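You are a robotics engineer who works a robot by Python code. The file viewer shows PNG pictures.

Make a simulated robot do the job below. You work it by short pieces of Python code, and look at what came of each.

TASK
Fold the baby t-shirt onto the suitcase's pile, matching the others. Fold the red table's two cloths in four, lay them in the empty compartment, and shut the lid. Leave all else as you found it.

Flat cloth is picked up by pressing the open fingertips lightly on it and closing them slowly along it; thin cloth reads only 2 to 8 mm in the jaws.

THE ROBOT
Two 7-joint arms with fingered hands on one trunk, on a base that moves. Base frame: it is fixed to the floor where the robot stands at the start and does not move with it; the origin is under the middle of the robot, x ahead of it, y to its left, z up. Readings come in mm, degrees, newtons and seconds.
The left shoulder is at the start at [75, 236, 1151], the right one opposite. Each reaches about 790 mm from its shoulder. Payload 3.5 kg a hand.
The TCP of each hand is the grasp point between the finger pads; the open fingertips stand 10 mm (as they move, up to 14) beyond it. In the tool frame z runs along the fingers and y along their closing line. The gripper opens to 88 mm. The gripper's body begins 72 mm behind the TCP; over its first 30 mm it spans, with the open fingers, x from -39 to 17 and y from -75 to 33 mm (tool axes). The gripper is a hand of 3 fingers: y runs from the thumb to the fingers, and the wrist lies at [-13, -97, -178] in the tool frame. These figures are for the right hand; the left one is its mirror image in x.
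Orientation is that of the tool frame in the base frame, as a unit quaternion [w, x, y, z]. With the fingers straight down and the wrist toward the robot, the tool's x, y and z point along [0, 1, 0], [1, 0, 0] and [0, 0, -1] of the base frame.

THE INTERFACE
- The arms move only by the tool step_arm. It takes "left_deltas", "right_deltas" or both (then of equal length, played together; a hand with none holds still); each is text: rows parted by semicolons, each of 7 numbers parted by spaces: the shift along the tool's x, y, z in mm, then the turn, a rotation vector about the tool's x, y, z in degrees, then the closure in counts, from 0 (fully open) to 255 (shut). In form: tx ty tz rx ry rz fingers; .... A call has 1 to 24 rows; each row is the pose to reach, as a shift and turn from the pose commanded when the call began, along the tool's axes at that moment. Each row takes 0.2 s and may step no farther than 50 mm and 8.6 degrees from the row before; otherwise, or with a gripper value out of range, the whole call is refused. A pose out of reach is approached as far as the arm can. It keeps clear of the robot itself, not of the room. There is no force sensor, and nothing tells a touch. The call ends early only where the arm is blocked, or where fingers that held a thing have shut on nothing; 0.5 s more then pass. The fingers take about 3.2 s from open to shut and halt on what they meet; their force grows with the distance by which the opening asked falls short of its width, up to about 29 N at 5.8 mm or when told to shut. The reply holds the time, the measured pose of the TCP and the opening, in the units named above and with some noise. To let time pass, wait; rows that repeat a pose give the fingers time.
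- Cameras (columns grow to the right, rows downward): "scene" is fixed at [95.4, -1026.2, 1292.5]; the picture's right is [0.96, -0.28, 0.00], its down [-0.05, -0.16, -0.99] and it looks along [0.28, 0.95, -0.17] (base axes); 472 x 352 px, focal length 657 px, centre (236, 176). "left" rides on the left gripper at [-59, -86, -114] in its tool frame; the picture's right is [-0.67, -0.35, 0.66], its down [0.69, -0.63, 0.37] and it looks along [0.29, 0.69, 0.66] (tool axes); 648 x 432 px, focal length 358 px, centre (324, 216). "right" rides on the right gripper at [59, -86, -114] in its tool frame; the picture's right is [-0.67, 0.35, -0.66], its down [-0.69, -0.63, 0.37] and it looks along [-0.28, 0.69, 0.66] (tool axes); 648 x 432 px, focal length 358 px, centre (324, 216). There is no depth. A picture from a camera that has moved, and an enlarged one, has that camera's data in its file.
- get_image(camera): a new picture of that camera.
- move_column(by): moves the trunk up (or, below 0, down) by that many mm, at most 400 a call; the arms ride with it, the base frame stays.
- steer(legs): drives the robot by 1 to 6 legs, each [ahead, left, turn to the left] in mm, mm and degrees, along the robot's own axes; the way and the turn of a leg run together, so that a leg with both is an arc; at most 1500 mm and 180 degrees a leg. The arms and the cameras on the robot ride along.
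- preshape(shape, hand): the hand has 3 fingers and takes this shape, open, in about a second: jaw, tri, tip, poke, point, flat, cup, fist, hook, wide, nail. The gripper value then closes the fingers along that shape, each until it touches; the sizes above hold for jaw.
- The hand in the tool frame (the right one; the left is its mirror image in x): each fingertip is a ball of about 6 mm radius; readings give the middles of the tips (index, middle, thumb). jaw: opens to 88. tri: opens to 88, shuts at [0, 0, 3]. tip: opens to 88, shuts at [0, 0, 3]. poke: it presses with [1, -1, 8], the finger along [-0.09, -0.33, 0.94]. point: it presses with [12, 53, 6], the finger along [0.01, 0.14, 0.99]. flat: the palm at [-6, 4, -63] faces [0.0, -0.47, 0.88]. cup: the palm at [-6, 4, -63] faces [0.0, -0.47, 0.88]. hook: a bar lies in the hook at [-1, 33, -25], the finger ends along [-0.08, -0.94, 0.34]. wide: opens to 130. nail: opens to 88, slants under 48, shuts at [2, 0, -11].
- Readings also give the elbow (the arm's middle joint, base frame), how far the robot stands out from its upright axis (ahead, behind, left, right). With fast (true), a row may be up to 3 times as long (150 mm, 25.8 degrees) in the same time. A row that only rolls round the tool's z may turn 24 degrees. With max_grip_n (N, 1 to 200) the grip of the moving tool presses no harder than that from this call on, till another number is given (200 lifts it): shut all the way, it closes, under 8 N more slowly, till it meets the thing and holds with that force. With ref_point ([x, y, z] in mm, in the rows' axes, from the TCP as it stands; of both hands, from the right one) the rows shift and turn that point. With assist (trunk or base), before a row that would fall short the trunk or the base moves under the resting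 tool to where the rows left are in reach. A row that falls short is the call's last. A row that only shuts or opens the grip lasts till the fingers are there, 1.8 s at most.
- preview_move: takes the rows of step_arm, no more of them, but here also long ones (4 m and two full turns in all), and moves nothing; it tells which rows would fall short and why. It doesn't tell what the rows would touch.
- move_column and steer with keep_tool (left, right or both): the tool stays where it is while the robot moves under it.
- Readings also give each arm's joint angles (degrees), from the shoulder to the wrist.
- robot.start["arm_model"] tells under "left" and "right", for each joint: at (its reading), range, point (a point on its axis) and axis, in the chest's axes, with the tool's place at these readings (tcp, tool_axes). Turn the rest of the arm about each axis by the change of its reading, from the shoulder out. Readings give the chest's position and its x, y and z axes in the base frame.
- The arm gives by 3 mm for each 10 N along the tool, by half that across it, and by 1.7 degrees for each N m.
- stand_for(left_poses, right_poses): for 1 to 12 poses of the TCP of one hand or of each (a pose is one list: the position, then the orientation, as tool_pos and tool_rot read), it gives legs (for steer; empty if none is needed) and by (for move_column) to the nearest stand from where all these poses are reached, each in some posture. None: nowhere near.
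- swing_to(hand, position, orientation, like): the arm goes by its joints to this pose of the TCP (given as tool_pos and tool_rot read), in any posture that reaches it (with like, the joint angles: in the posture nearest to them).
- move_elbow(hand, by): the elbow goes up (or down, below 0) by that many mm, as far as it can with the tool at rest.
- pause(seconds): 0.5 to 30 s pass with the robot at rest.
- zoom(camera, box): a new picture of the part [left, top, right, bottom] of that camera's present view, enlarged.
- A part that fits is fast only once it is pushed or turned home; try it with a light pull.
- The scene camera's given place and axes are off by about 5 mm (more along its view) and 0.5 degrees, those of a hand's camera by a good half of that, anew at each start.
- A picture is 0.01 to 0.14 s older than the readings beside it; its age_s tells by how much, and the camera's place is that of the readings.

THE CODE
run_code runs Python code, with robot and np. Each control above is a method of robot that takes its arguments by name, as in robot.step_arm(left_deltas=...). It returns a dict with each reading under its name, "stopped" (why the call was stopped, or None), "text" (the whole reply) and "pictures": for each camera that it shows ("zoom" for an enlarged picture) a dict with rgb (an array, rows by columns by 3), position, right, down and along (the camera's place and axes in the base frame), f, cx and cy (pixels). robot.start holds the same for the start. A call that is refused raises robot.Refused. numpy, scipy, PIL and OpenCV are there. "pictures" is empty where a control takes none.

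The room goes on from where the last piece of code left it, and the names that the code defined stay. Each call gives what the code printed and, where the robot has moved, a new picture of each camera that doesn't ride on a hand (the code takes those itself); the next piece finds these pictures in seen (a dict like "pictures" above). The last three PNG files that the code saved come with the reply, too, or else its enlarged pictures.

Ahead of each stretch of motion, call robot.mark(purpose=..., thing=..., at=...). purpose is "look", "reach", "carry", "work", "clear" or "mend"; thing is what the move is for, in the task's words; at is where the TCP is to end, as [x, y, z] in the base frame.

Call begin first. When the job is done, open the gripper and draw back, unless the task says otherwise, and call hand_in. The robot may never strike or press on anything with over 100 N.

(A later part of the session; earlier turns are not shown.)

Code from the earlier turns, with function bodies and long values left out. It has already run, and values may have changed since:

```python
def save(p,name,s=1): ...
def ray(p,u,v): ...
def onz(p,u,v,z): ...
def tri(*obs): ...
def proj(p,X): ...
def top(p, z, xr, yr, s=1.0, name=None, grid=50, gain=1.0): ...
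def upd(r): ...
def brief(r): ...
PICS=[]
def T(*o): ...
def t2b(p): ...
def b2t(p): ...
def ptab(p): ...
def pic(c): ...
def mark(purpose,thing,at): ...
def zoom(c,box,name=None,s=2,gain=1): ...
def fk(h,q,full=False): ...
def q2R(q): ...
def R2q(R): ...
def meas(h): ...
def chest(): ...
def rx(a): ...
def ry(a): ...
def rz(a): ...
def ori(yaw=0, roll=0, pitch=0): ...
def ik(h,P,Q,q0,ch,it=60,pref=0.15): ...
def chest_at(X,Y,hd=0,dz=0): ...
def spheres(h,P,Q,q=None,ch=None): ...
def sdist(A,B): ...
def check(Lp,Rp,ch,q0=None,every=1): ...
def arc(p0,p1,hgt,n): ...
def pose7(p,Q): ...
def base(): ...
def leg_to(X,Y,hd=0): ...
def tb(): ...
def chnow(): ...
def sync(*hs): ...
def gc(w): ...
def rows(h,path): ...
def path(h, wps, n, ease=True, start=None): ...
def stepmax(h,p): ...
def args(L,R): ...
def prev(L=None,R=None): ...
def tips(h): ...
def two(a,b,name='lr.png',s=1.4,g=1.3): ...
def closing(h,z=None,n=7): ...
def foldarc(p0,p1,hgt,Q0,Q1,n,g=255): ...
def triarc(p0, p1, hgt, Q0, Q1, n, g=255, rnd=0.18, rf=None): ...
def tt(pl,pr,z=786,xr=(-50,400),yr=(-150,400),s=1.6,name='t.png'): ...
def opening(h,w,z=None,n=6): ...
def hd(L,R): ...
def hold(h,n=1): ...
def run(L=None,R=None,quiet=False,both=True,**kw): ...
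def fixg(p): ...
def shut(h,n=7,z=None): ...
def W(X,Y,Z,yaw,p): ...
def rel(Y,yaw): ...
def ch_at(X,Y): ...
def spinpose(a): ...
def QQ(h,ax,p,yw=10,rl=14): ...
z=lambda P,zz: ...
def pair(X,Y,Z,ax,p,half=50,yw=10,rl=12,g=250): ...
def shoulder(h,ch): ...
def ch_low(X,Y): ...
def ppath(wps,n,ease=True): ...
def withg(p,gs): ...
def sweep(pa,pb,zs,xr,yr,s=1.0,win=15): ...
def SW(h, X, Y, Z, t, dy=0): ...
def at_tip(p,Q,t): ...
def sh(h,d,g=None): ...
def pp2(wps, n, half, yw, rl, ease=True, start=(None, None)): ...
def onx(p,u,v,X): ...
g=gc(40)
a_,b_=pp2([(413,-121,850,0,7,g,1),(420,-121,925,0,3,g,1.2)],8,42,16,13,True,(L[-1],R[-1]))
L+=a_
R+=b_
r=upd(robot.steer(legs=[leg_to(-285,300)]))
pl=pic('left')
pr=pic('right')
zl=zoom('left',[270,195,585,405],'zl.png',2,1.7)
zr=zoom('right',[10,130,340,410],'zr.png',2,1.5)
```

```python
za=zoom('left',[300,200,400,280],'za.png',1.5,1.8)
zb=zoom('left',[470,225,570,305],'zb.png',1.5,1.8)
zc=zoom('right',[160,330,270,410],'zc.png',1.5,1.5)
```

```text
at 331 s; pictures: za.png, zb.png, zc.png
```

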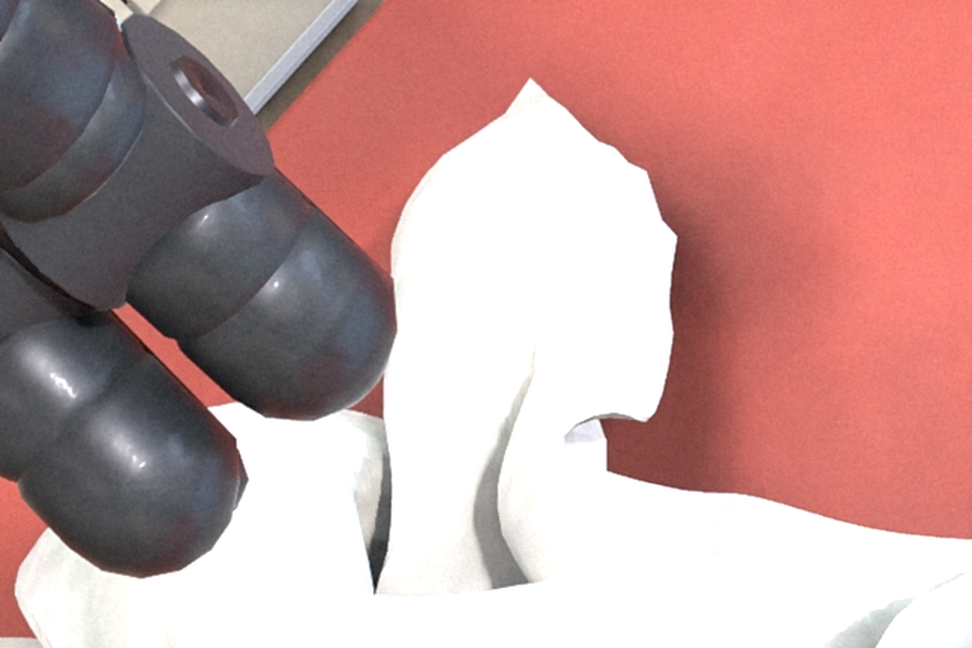

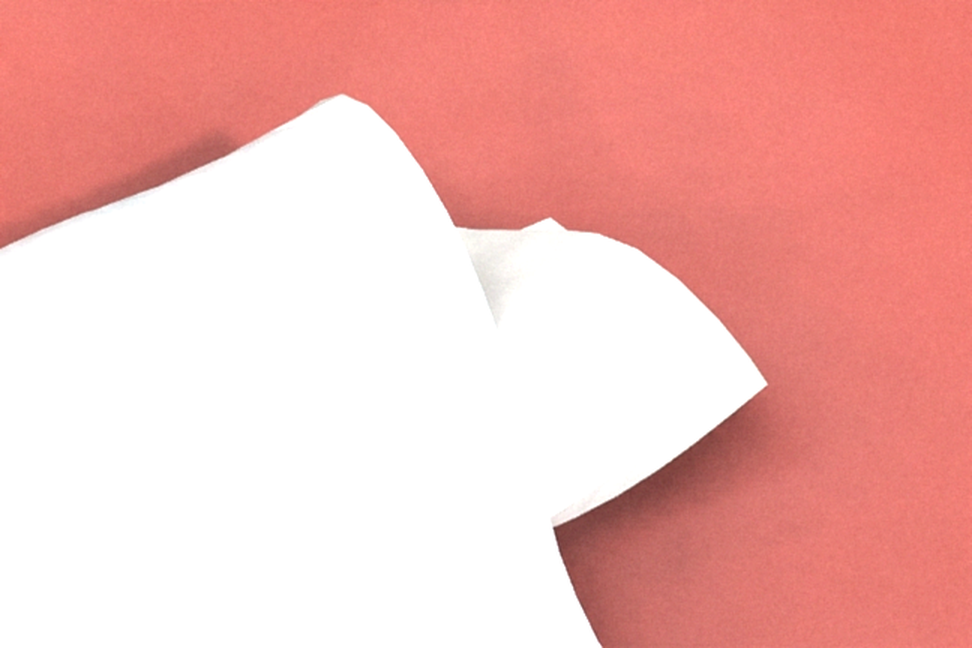

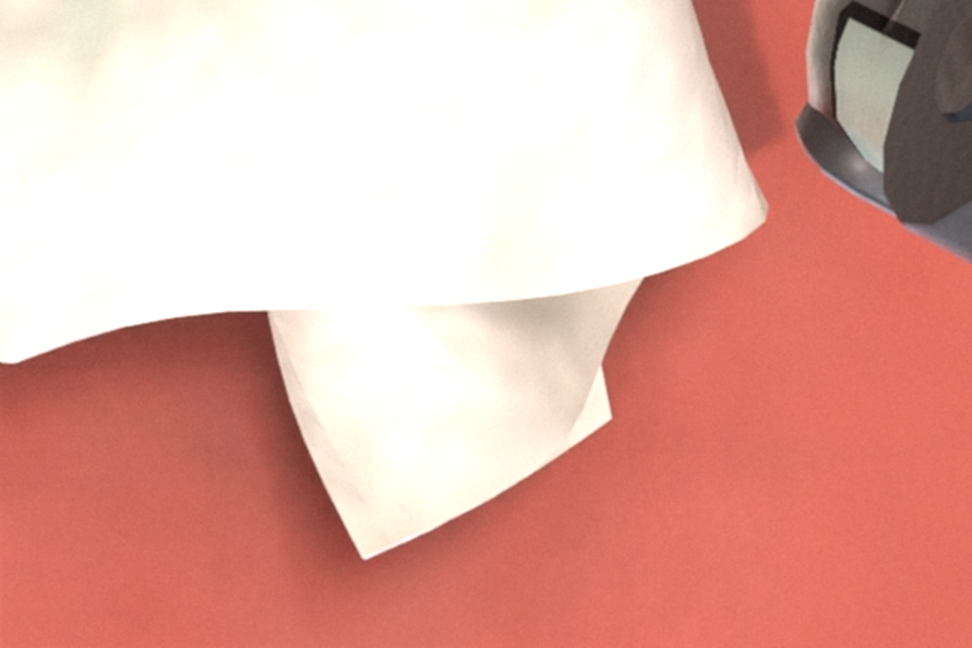

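```python
def cs(p,name,s,lo=40,hi=220):
    q=dict(p);q['rgb']=np.clip((p['rgb'].astype(float)-lo)*255/(hi-lo),0,255).astype(np.uint8);save(q,name,s)
cs(zl,'zl.png',2,50,200)
zd=zoom('right',[200,170,320,290]);cs(zd,'zd.png',2,50,200)
cs(zc,'zc.png',1.5,50,220)
def T2(*o):
    X,e=tri(*[(p,u/s,v/s) for p,u,v,s in o]); print(np.round(X,1),e); return X
T2((zb,767,384,1.5),(zc,366,558,1.5));T2((zb,550,218,1.5),(zc,611,417,1.5));T2((zb,342,95,1.5),(zc,767,210,1.5))
T2((zl,510,385,2),(zr,648,335,2));T2((zl,582,305,2),(zr,722,420,2));T2((zl,425,140,2),(zr,885,347,2));T2((zl,410,233,2),(zr,810,322,2));T2((zl,352,62,2),(zr,948,297,2))
```

```text
[379.3 248.6 797.5] [0.1, 0.1]
[402.6 241.9 790.1] [0.0, 0.0]
[417.3 245.8 804.1] [0.3, 0.3]
[439.2 324.1 828.8] [0.1, 0.1]
[455.  302.5 803.2] [0.0, 0.0]
[516.5 292.6 796.4] [0.0, 0.0]
[500.7 311.2 798.1] [0.2, 0.2]
[531.5 290.9 814.8] [0.0, 0.0]
at 331 s; pictures: zl.png, zd.png, zc.png
```

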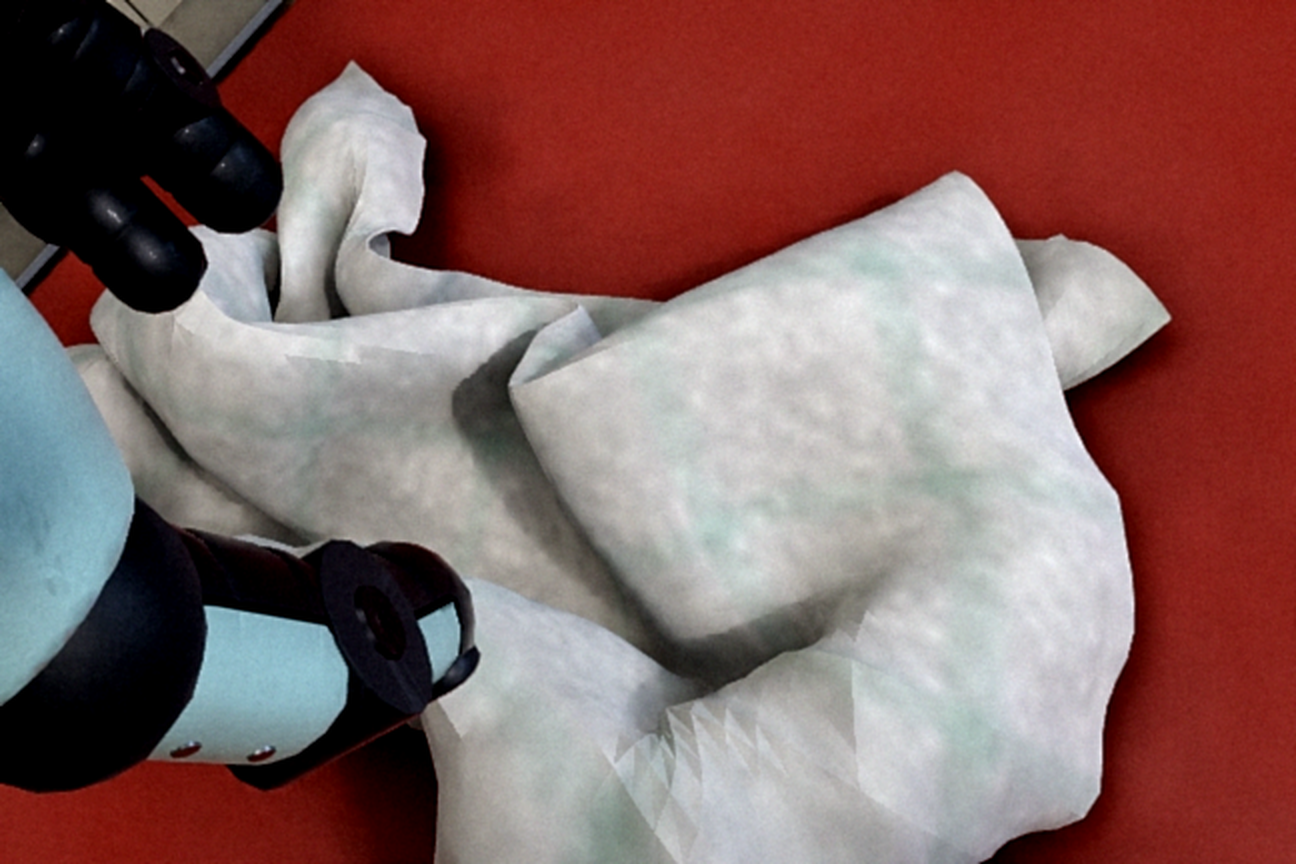

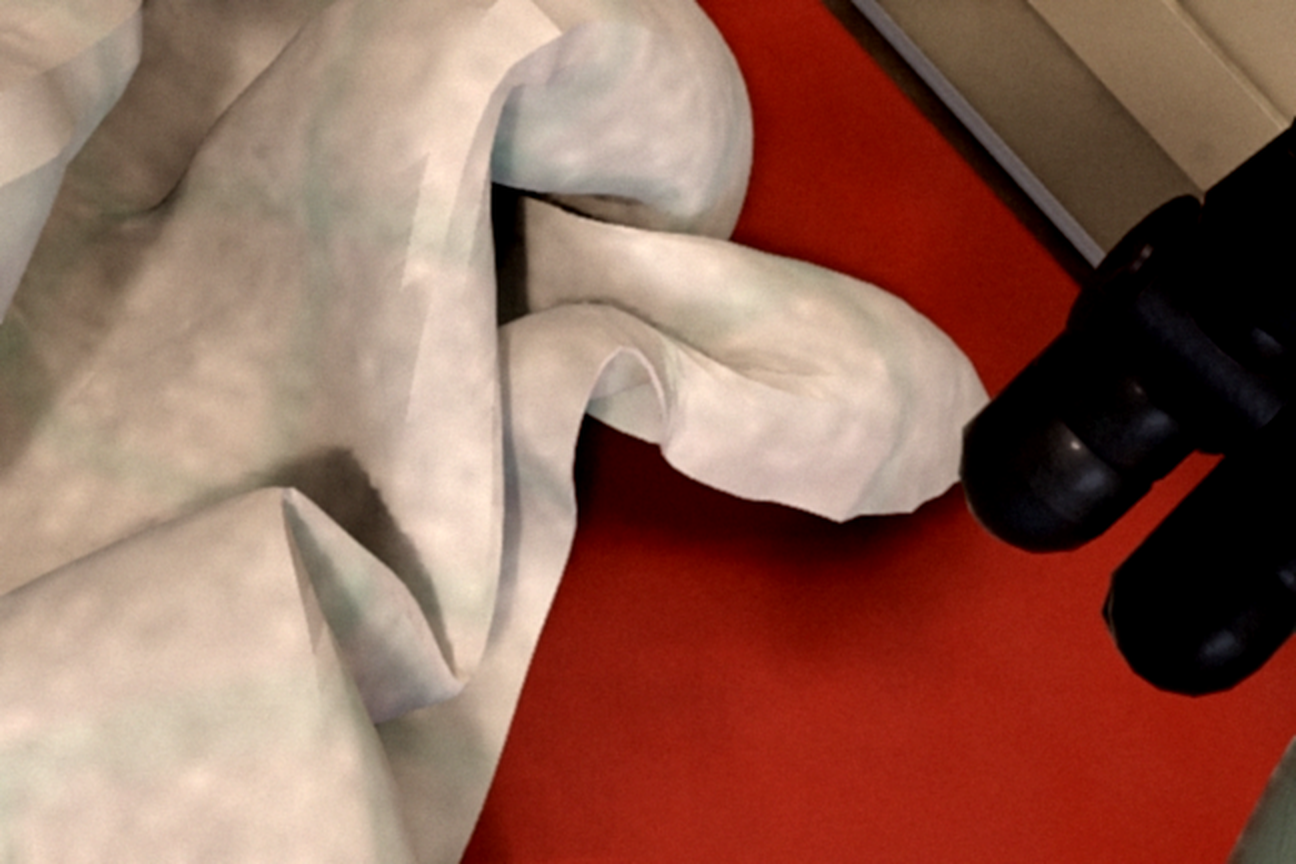

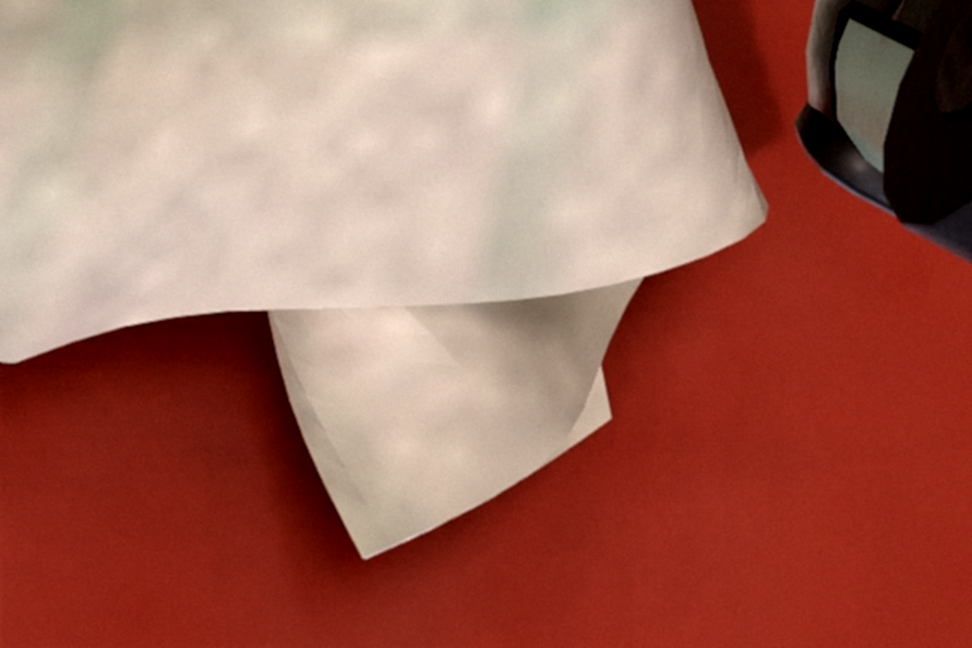

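```python
for i in range(-10,0): print(i,np.round(PICS[i]['position']))
old=[p for p in PICS if abs(p['position'][0]-190)<40 and abs(p['position'][1]+140)<40 and p['position'][2]>1040]
print([np.round(p['position']) for p in old])
po=old[-1]
T2((zl,352,62,2),(po,98,118,2))
print(proj(zd,np.array([[545,288,800],[540,289,806],[531.5,291,815]]))*2)
q=dict(po);q['rgb']=po['rgb'][:120,:180];save(q,'old.png',5)
```

```text
-10 [  31. -186. 1077.]
-9 [  31. -251. 1076.]
-8 [ 181.  -84. 1079.]
-7 [ 188. -146. 1075.]
-6 [344. -92. 932.]
-5 [ 343. -156.  931.]
-4 [ 322.  -86. 1046.]
-3 [ 322. -157. 1045.]
-2 [ 304.  336. 1045.]
-1 [ 304.  265. 1045.]
[array([ 188., -146., 1075.])]
[556.3 286.  790.2] [0.3, 0.3]
[[1005.6  433.8]
 [1001.5  421.9]
 [ 988.   403.5]]
at 331 s; pictures: old.png
```

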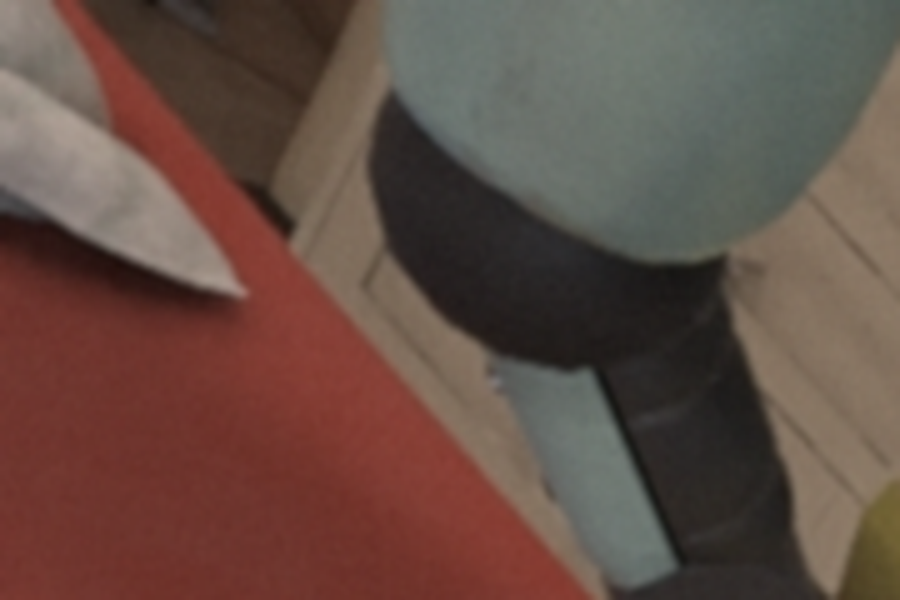

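```python
mark('reach','grey cloth',[540,298,850])
r=upd(robot.steer(legs=[leg_to(-252,120)]));sync();print(r['stopped'],base(),meas('left')[0],meas('right')[0])
QA=ori(20,0,12);g=gc(44)
L=path('left',[([490,255,905],ori(3,-5,10),g,1),([534,296,850],QA,g,1)],11)
R=path('right',[([390,125,905],ori(50,0,0),gc(30),1)],11)
print(hd(L,R),stepmax('left',L),stepmax('right',R));prev(L,R)
L2=path('left',[([540,298,795],QA,g)],4,start=L[-1]);check(L2,None,chnow(),every=3)
```

```text
None (np.float64(-253.78525121319296), np.float64(122.7244729736353), np.float64(-0.29999999999999716)) [434.4 163.1 925.1] [434.3  78.  925.2]
17 (np.float64(23.373706446363425), np.float64(5.207403437966505)) (np.float64(8.061455158992144), np.float64(4.282400815243138))
every row is in reach
left fingertips at the last pose, as now bent (base frame): [[999.0, -15.0, 853.0], [1012.0, -13.0, 853.0], [995.0, 37.0, 843.0]]
right fingertips at the last pose, as now bent (base frame): [[879.0, 168.0, 902.0], [868.0, 158.0, 902.0], [843.0, 205.0, 903.0]]
0 l e0 q[ 94  36 -72  54  62 -73  91] mg52 el[ 162  411 1018] | 
3 l e0 q[ 88  31 -64  47  52 -70  87] mg45 el[159 397 981] |
at 333 s; pictures: scene
```

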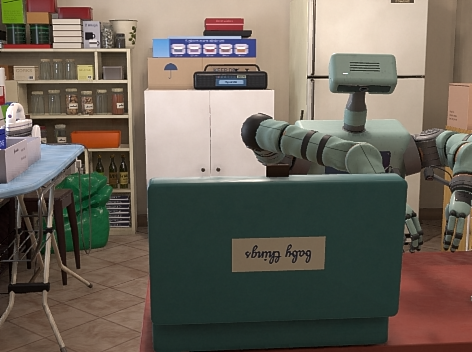

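```python
R=path('right',[([385,95,900],ori(50,0,0),gc(30),1)],11);print(hd(L,R),hd(L[-1:],R[-1:]))
run(L,R)
pl=pic('left');pr=pic('right')
save(pl,'l.png',2);save(pr,'r.png',2)
tt(pl,pr,z=793,xr=(340,620),yr=(170,450),s=2.3)
```

```text
32 46
stopped: None t 336.1 base [-253.8  122.8   -0.3] chest [-196.7  119.8 1046.7] [-132.0, 322.0]
  left [533.9 296.3 849.5] yaw,roll,pitch [19.9 -0.  11.9] gap 42.6 elb [ 158.9  412.5 1048. ] j [100  38 -83  55  68 -70  94]
  right [384.7  96.5 900.2] yaw,roll,pitch [49.9  0.  -0. ] gap 30.0 elb [ 143.5 -205.6 1111. ] j [110  47 -86  81 112 -54  22]
   err left [-0.1  0.3 -0.5]   err right [-0.3  1.5  0.2]
at 336 s; pictures: scene, l.png, r.png, t.png
```

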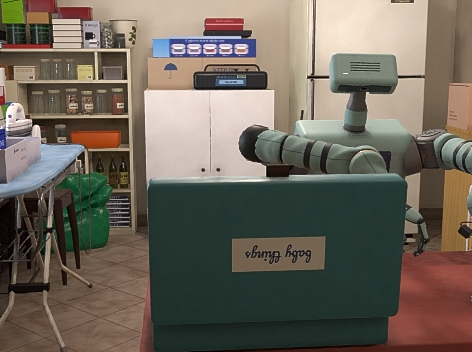

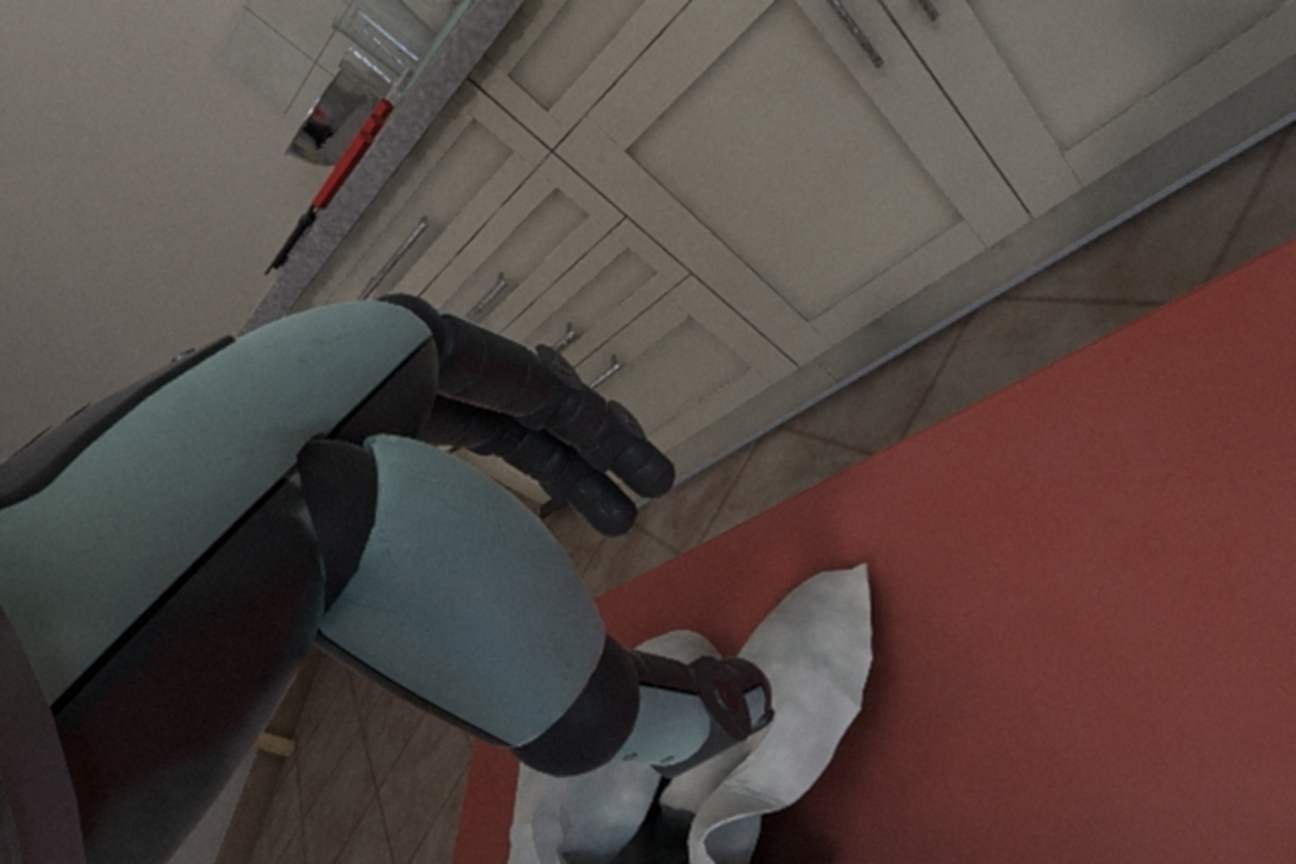

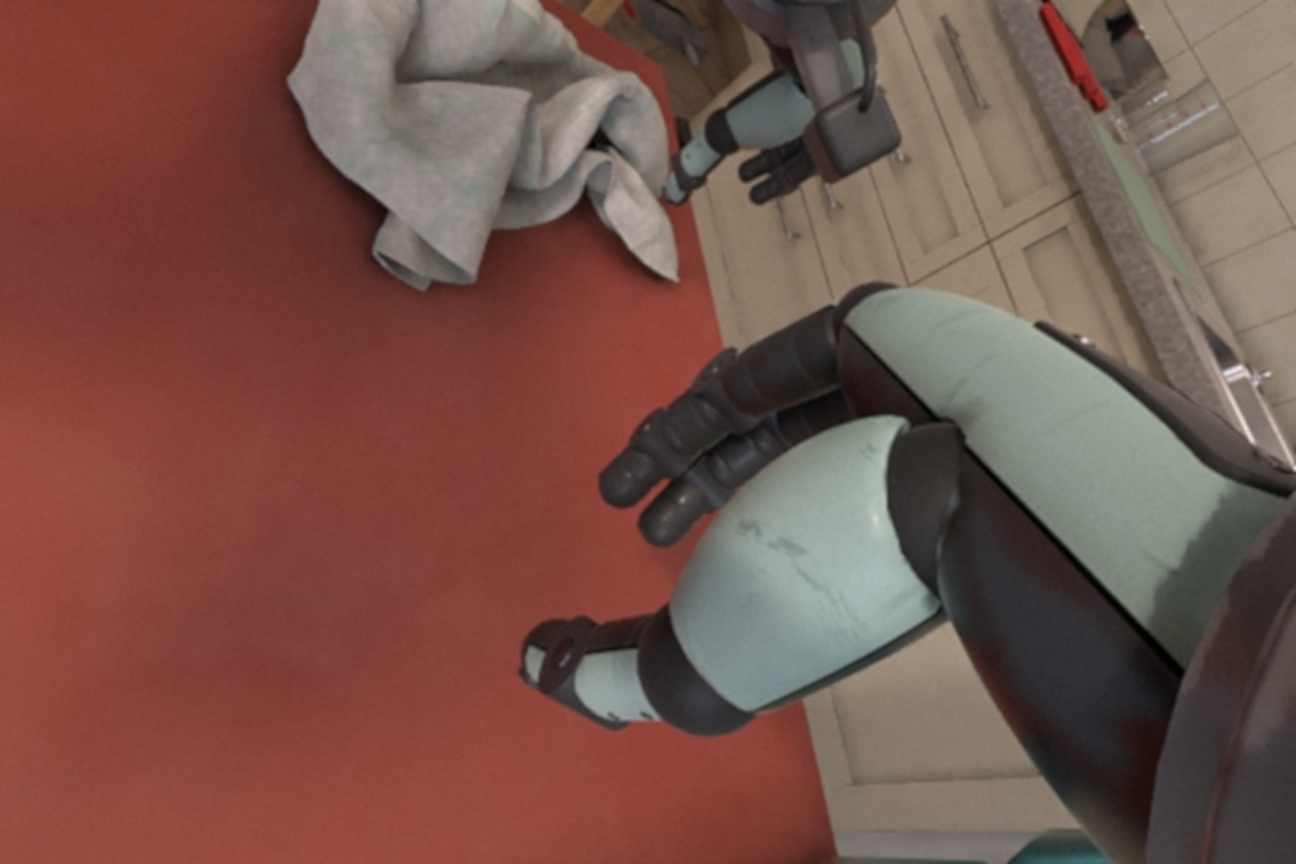

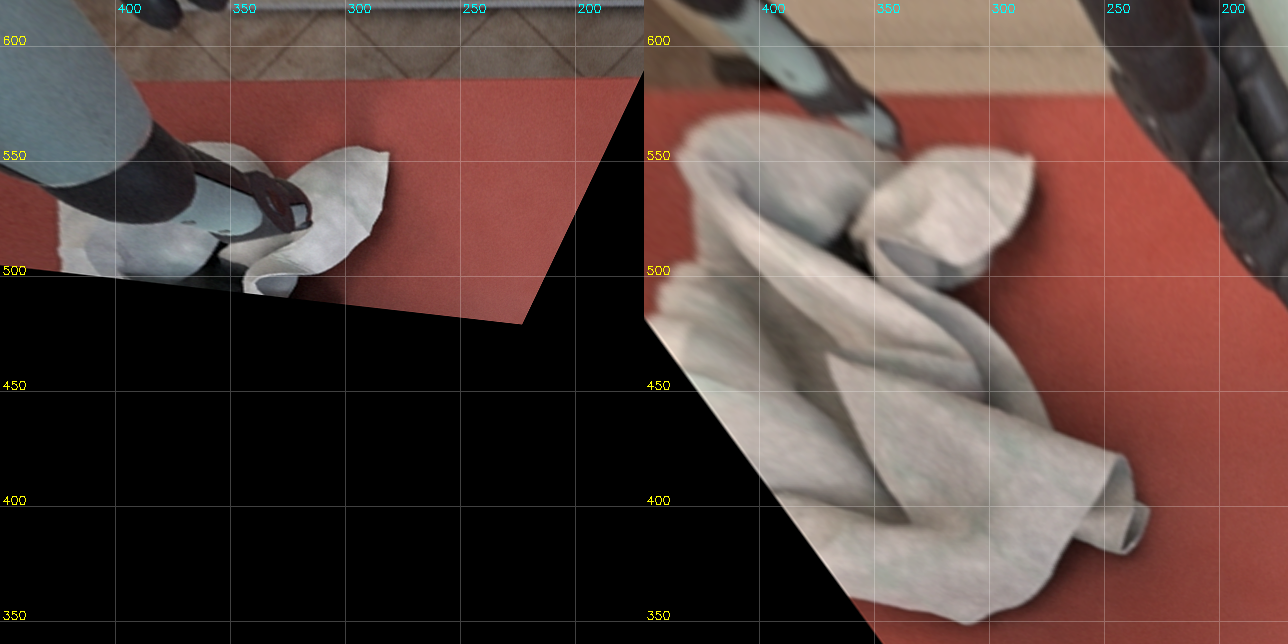

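```python
T((pl,865,564),(pr,678,281));T((pl,861,707),(pr,617,235));T((pl,785,807),(pr,590,198))
za=zoom('right',[170,75,290,155]);cs(za,'za.png',2,30,190)
zb=zoom('right',[130,0,370,160]);cs(zb,'zb.png',2,30,190)
```

```text
[554.5 282.9 791.2] [0.9, 0.9]
[517.4 296.7 788.7] [5.7, 5.7]
[502.6 321.  785.8] [2.1, 2.1]
at 336 s; pictures: za.png, zb.png
```

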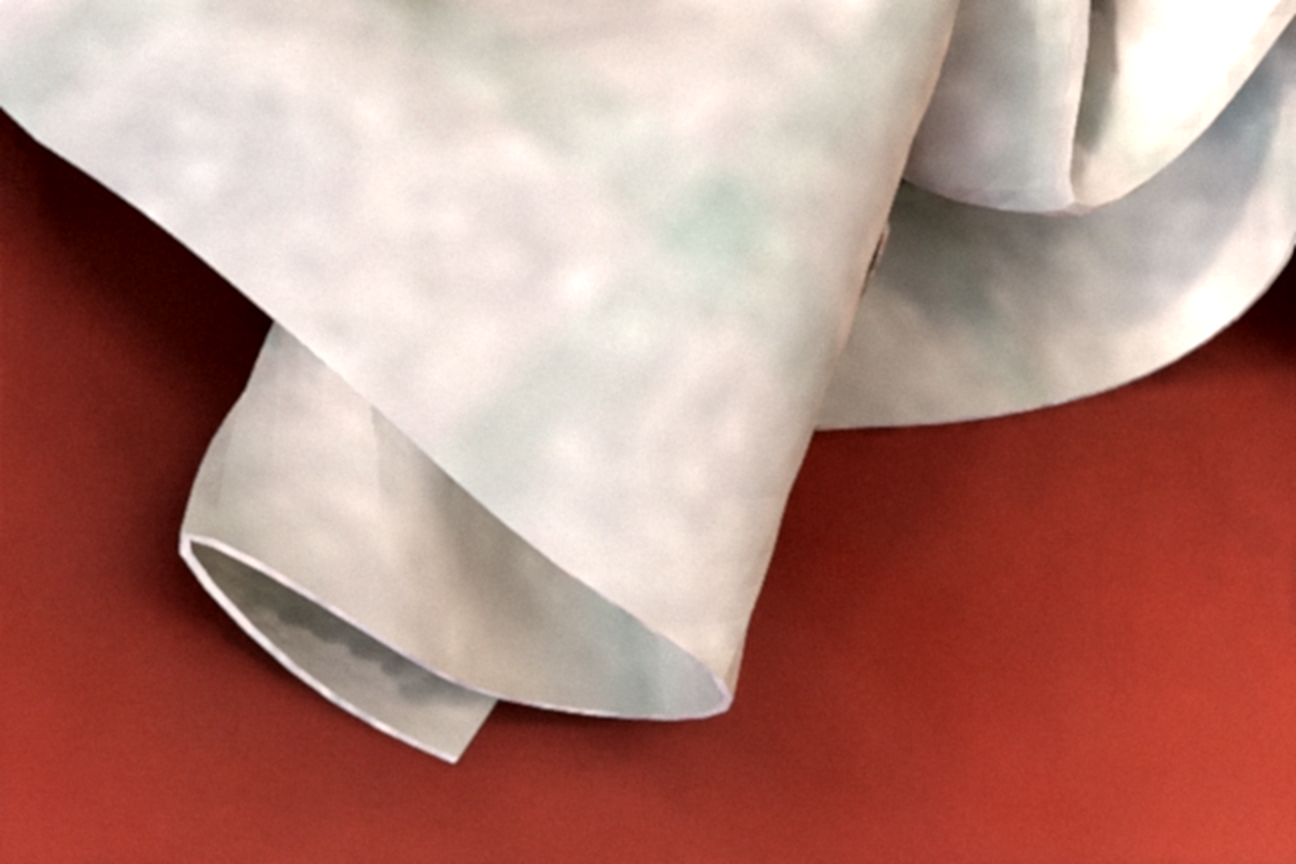

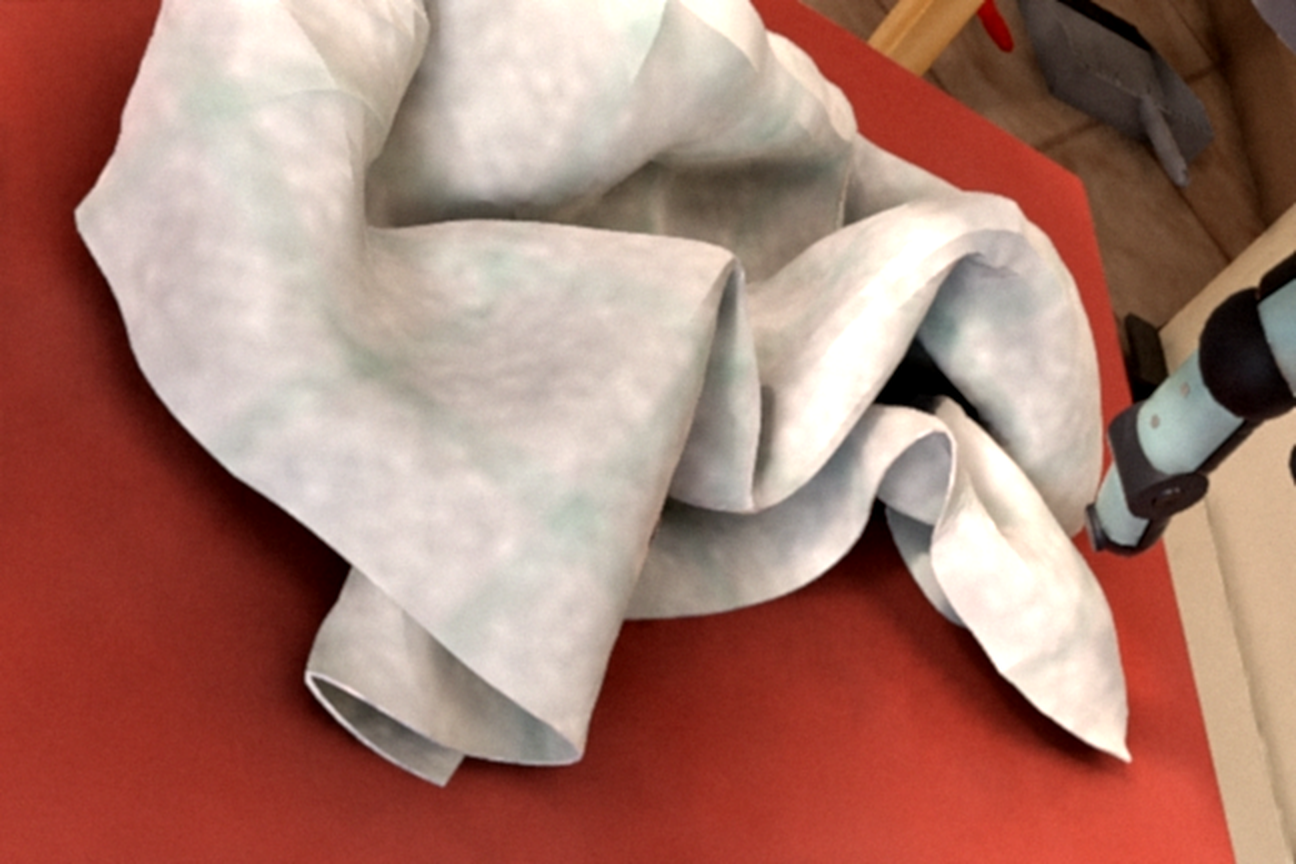

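```python
g=gc(48)
L=path('left',[([539,297,797],QA,g,1)],6)
mark('reach','grey cloth',[539,297,797])
run(L,None);print(tips('left'))
pl=pic('left');save(pl,'l0.png',1)
gs=[g+18*i for i in range(1,7)]+[240,250,250,250,250]
zs_=np.interp(range(11),[0,6],[796.5,791.5])
mark('work','grey cloth',[539,297,791.5])
run([(np.array([539,297,z_]),QA,g_) for g_,z_ in zip(gs,zs_)],None,max_grip_n=8);print(tips('left'))
pl=pic('left');pr=pic('right')
save(pl,'l.png',2);za=zoom('right',[240,60,420,180]);cs(za,'za.png',1,20,200)
```

```text
stopped: None t 338.0 base [-253.8  122.8   -0.3] chest [-196.5  119.7 1046.1] [-132.0, 322.0]
  left [538.7 297.4 796.9] yaw,roll,pitch [19.9 -0.  11.9] gap 46.0 elb [ 159.7  397.4 1021. ] j [ 96  34 -86  48  64 -63  94]
  right [384.7  96.4 900.3] yaw,roll,pitch [49.9  0.  -0. ] gap 30.0 elb [ 143.5 -205.6 1111. ] j [110  47 -86  81 112 -54  22]
   err left [-0.3  0.4 -0.1]   err right [-0.3  1.4  0.3]
[[567.9 303.1 799.8]
 [562.7 315.5 799.9]
 [511.4 287.1 788.9]]
stopped: None t 341.9 base [-253.8  122.8   -0.3] chest [-196.5  119.7 1046.1] [-132.0, 322.0]
  left [538.2 298.1 791.8] yaw,roll,pitch [19.9 -0.  11.9] gap 6.5 elb [ 159.7  397.4 1018. ] j [ 96  34 -86  48  64 -63  94]
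  right [384.7  96.5 900.2] yaw,roll,pitch [49.9  0.  -0. ] gap 30.0 elb [ 143.5 -205.6 1111. ] j [110  47 -86  81 112 -54  22]
   err left [-0.8  1.1  0.3]   err right [-0.3  1.5  0.2]
[[546.5 296.5 789.8]
 [541.3 309.1 790.9]
 [534.7 296.2 789.9]]
at 342 s; pictures: scene, l0.png, l.png, za.png
```

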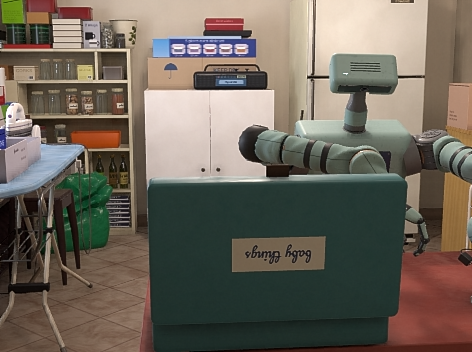

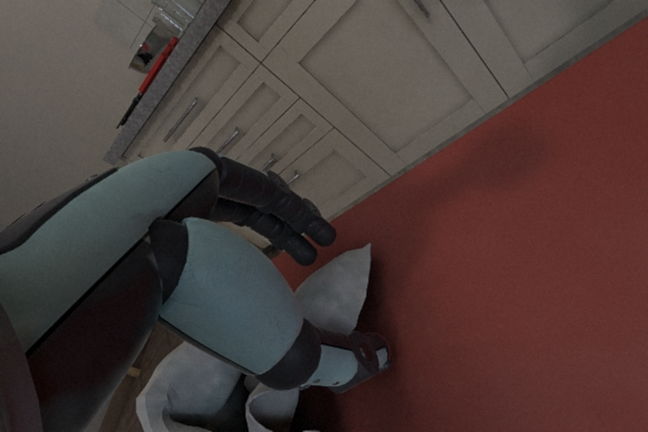

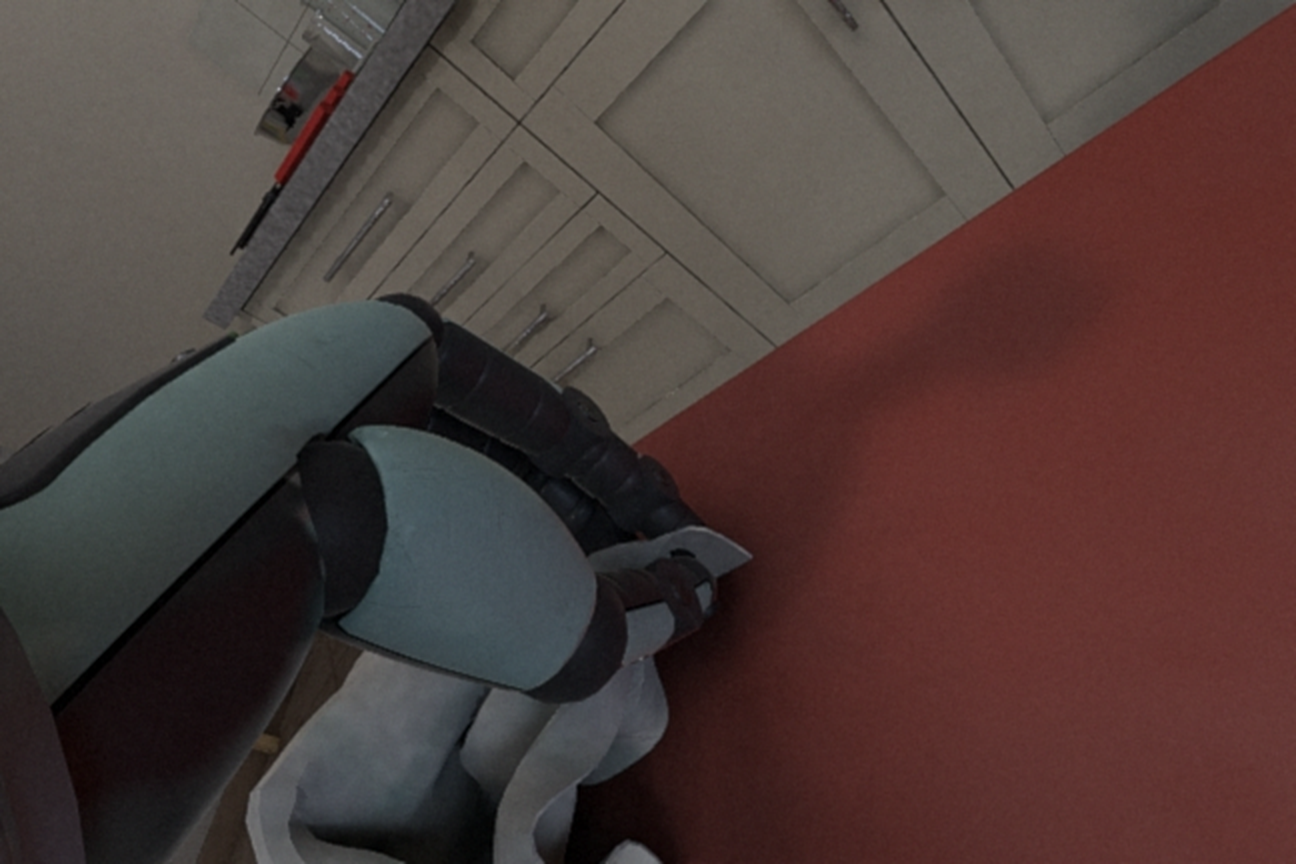

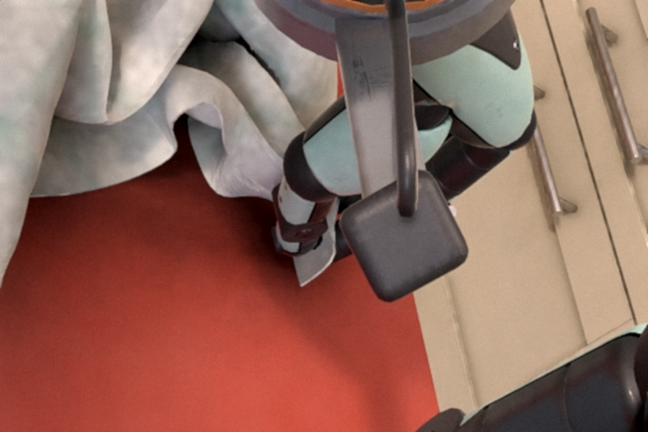

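```python
L=path('left',[([525,305,850],ori(12,-10,12),250,1),([470,355,940],ori(-12,-28,10),250,1.8)],11)
print(stepmax('left',L));prev(L,hold('right',11))
mark('work','grey cloth',[470,355,940])
run(L,None)
pl=pic('left');pr=pic('right')
save(pl,'l.png',2);save(pr,'r.png',2);za=zoom('right',[120,0,360,160]);cs(za,'za.png',2,20,200)
```

```text
(np.float64(20.814433635496357), np.float64(6.04790751160319))
every row is in reach
left fingertips at the last pose, as now bent (base frame): [[1062.0, 59.0, 941.0], [1073.0, 54.0, 935.0], [1070.0, 67.0, 939.0]]
right fingertips at the last pose, as now bent (base frame): [[848.0, 182.0, 897.0], [837.0, 174.0, 897.0], [817.0, 213.0, 897.0]]
stopped: None t 345.2 base [-253.8  122.8   -0.3] chest [-196.9  120.5 1046.6] [-132.0, 322.0]
  left [469.3 355.8 940.2] yaw,roll,pitch [-11.9 -28.   10.1] gap 6.5 elb [  89.1  552.8 1055. ] j [ 88  66 -61  69 123 -51  22]
  right [383.9  96.2 900.6] yaw,roll,pitch [49.9  0.  -0. ] gap 30.0 elb [ 142.7 -206.8 1111. ] j [110  47 -86  81 112 -54  22]
   err left [-0.7  0.8  0.2]   err right [-1.1  1.2  0.6]
at 345 s; pictures: scene, l.png, r.png, za.png
```

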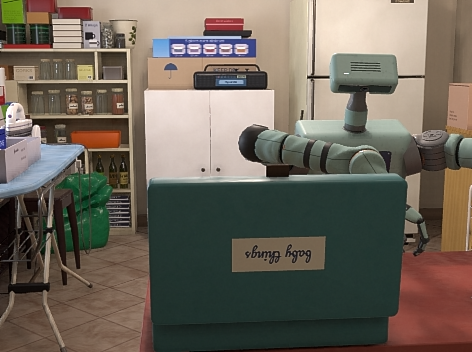

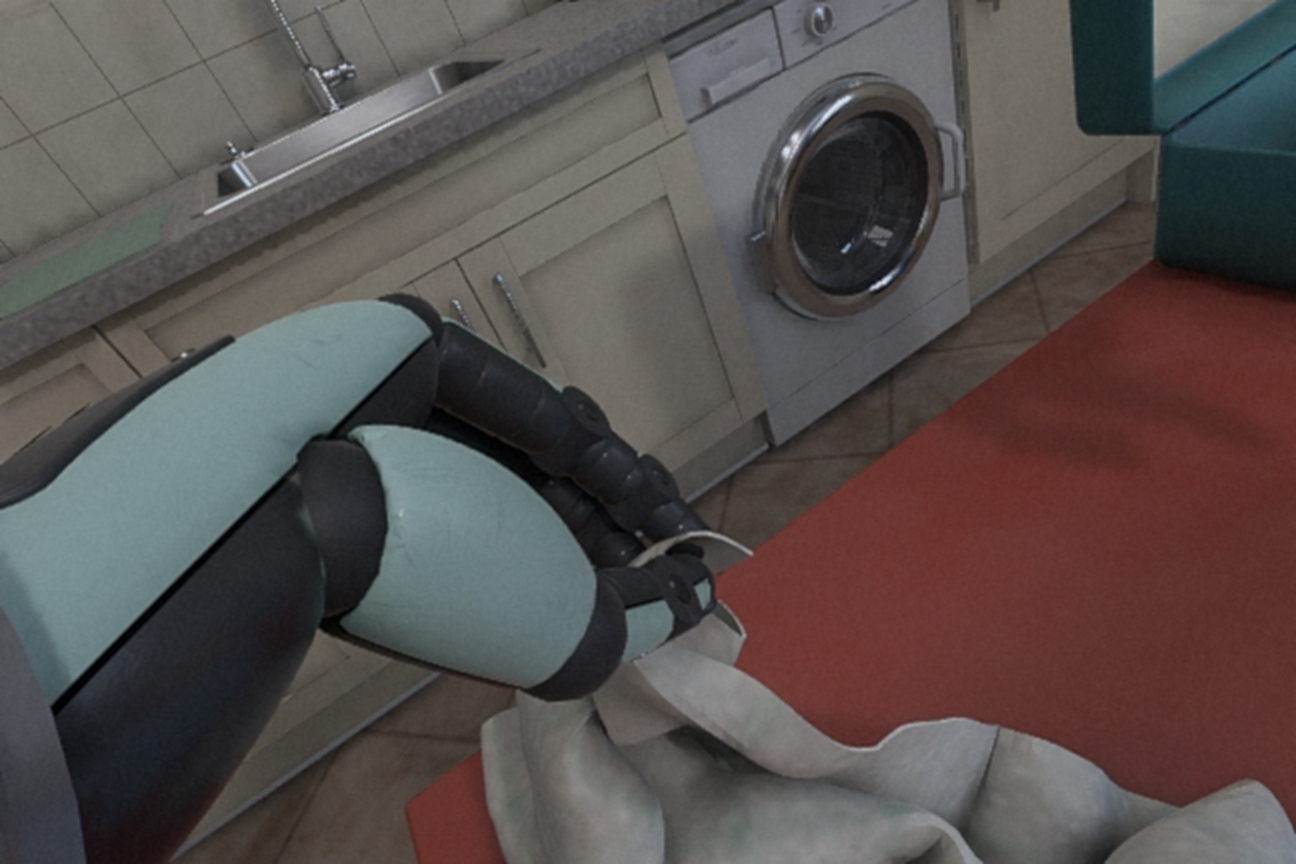

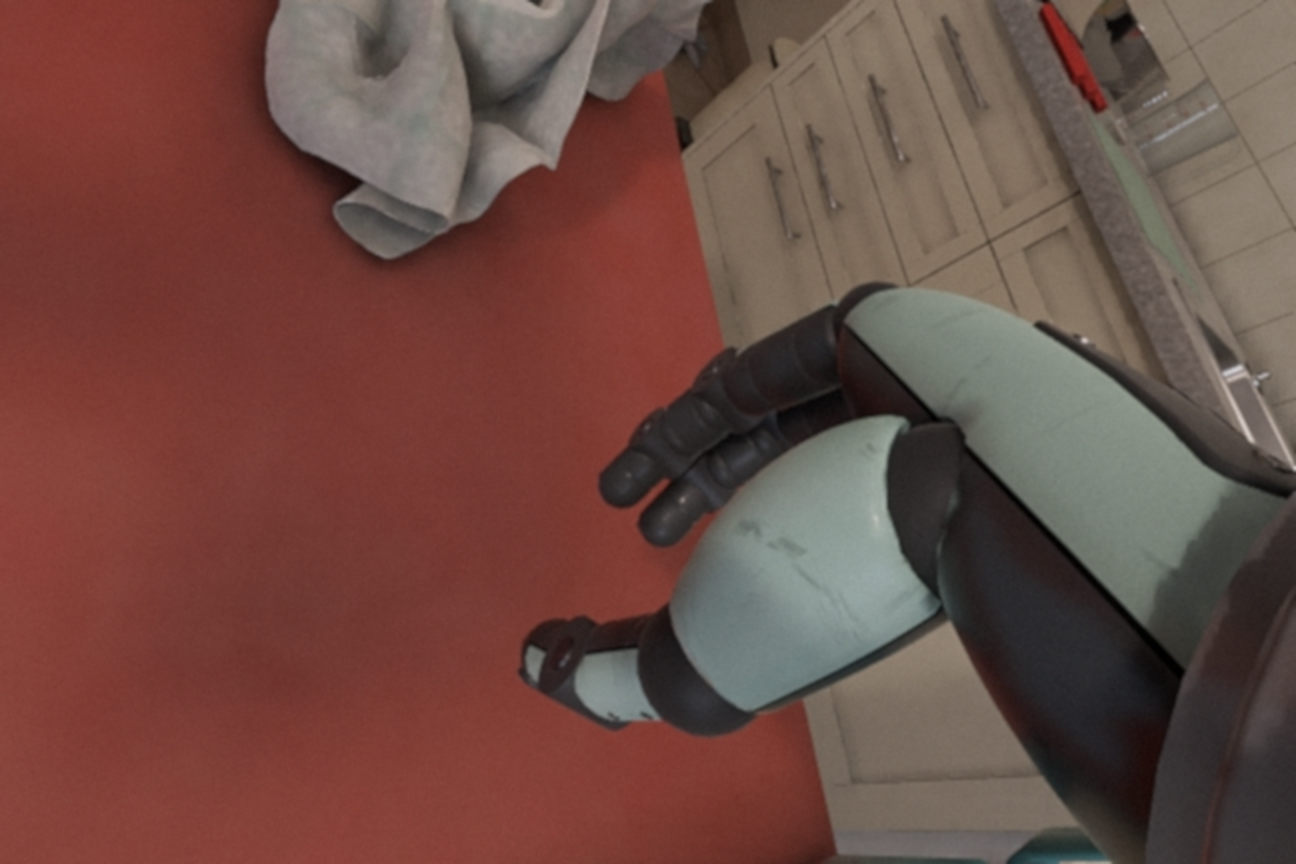

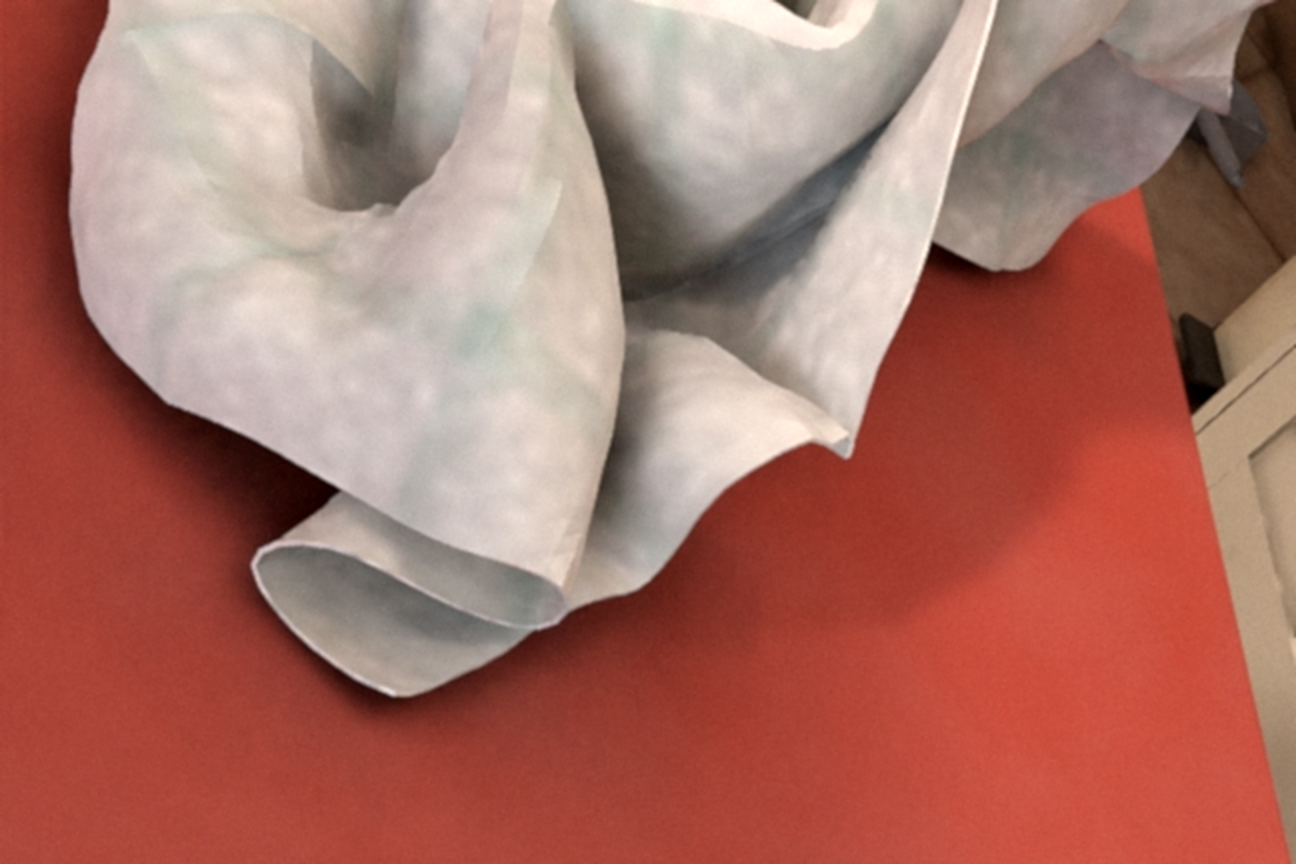

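```python
for zz in(782,790,800,810): print(zz,[np.round(onz(za,u/2,v/2,zz)[:2]) for u,v in[(400,697),(255,565),(565,605),(640,590),(848,455),(168,403)]])
T((pl,1255,781),(pr,443,230))
T((pl,1000,727),(pr,553,168))
zb=zoom('left',[280,240,400,340]);cs(zb,'zb.png',1.5,10,150)
top(za,785,(330,520),(190,380),4,'t.png',25)
```

```text
782 [array([389., 249.]), array([369., 265.]), array([418., 277.]), array([433., 286.]), array([483., 338.]), array([357., 289.])]
790 [array([386., 243.]), array([366., 258.]), array([413., 270.]), array([427., 278.]), array([476., 328.]), array([354., 282.])]
800 [array([381., 235.]), array([362., 250.]), array([408., 261.]), array([421., 269.]), array([468., 317.]), array([351., 272.])]
810 [array([377., 228.]), array([358., 241.]), array([402., 252.]), array([415., 259.]), array([459., 305.]), array([348., 263.])]
[399.6 247.8 810.2] [0.7, 0.7]
[447.  289.5 823.6] [0.2, 0.2]
at 345 s; pictures: zb.png, t.png
```

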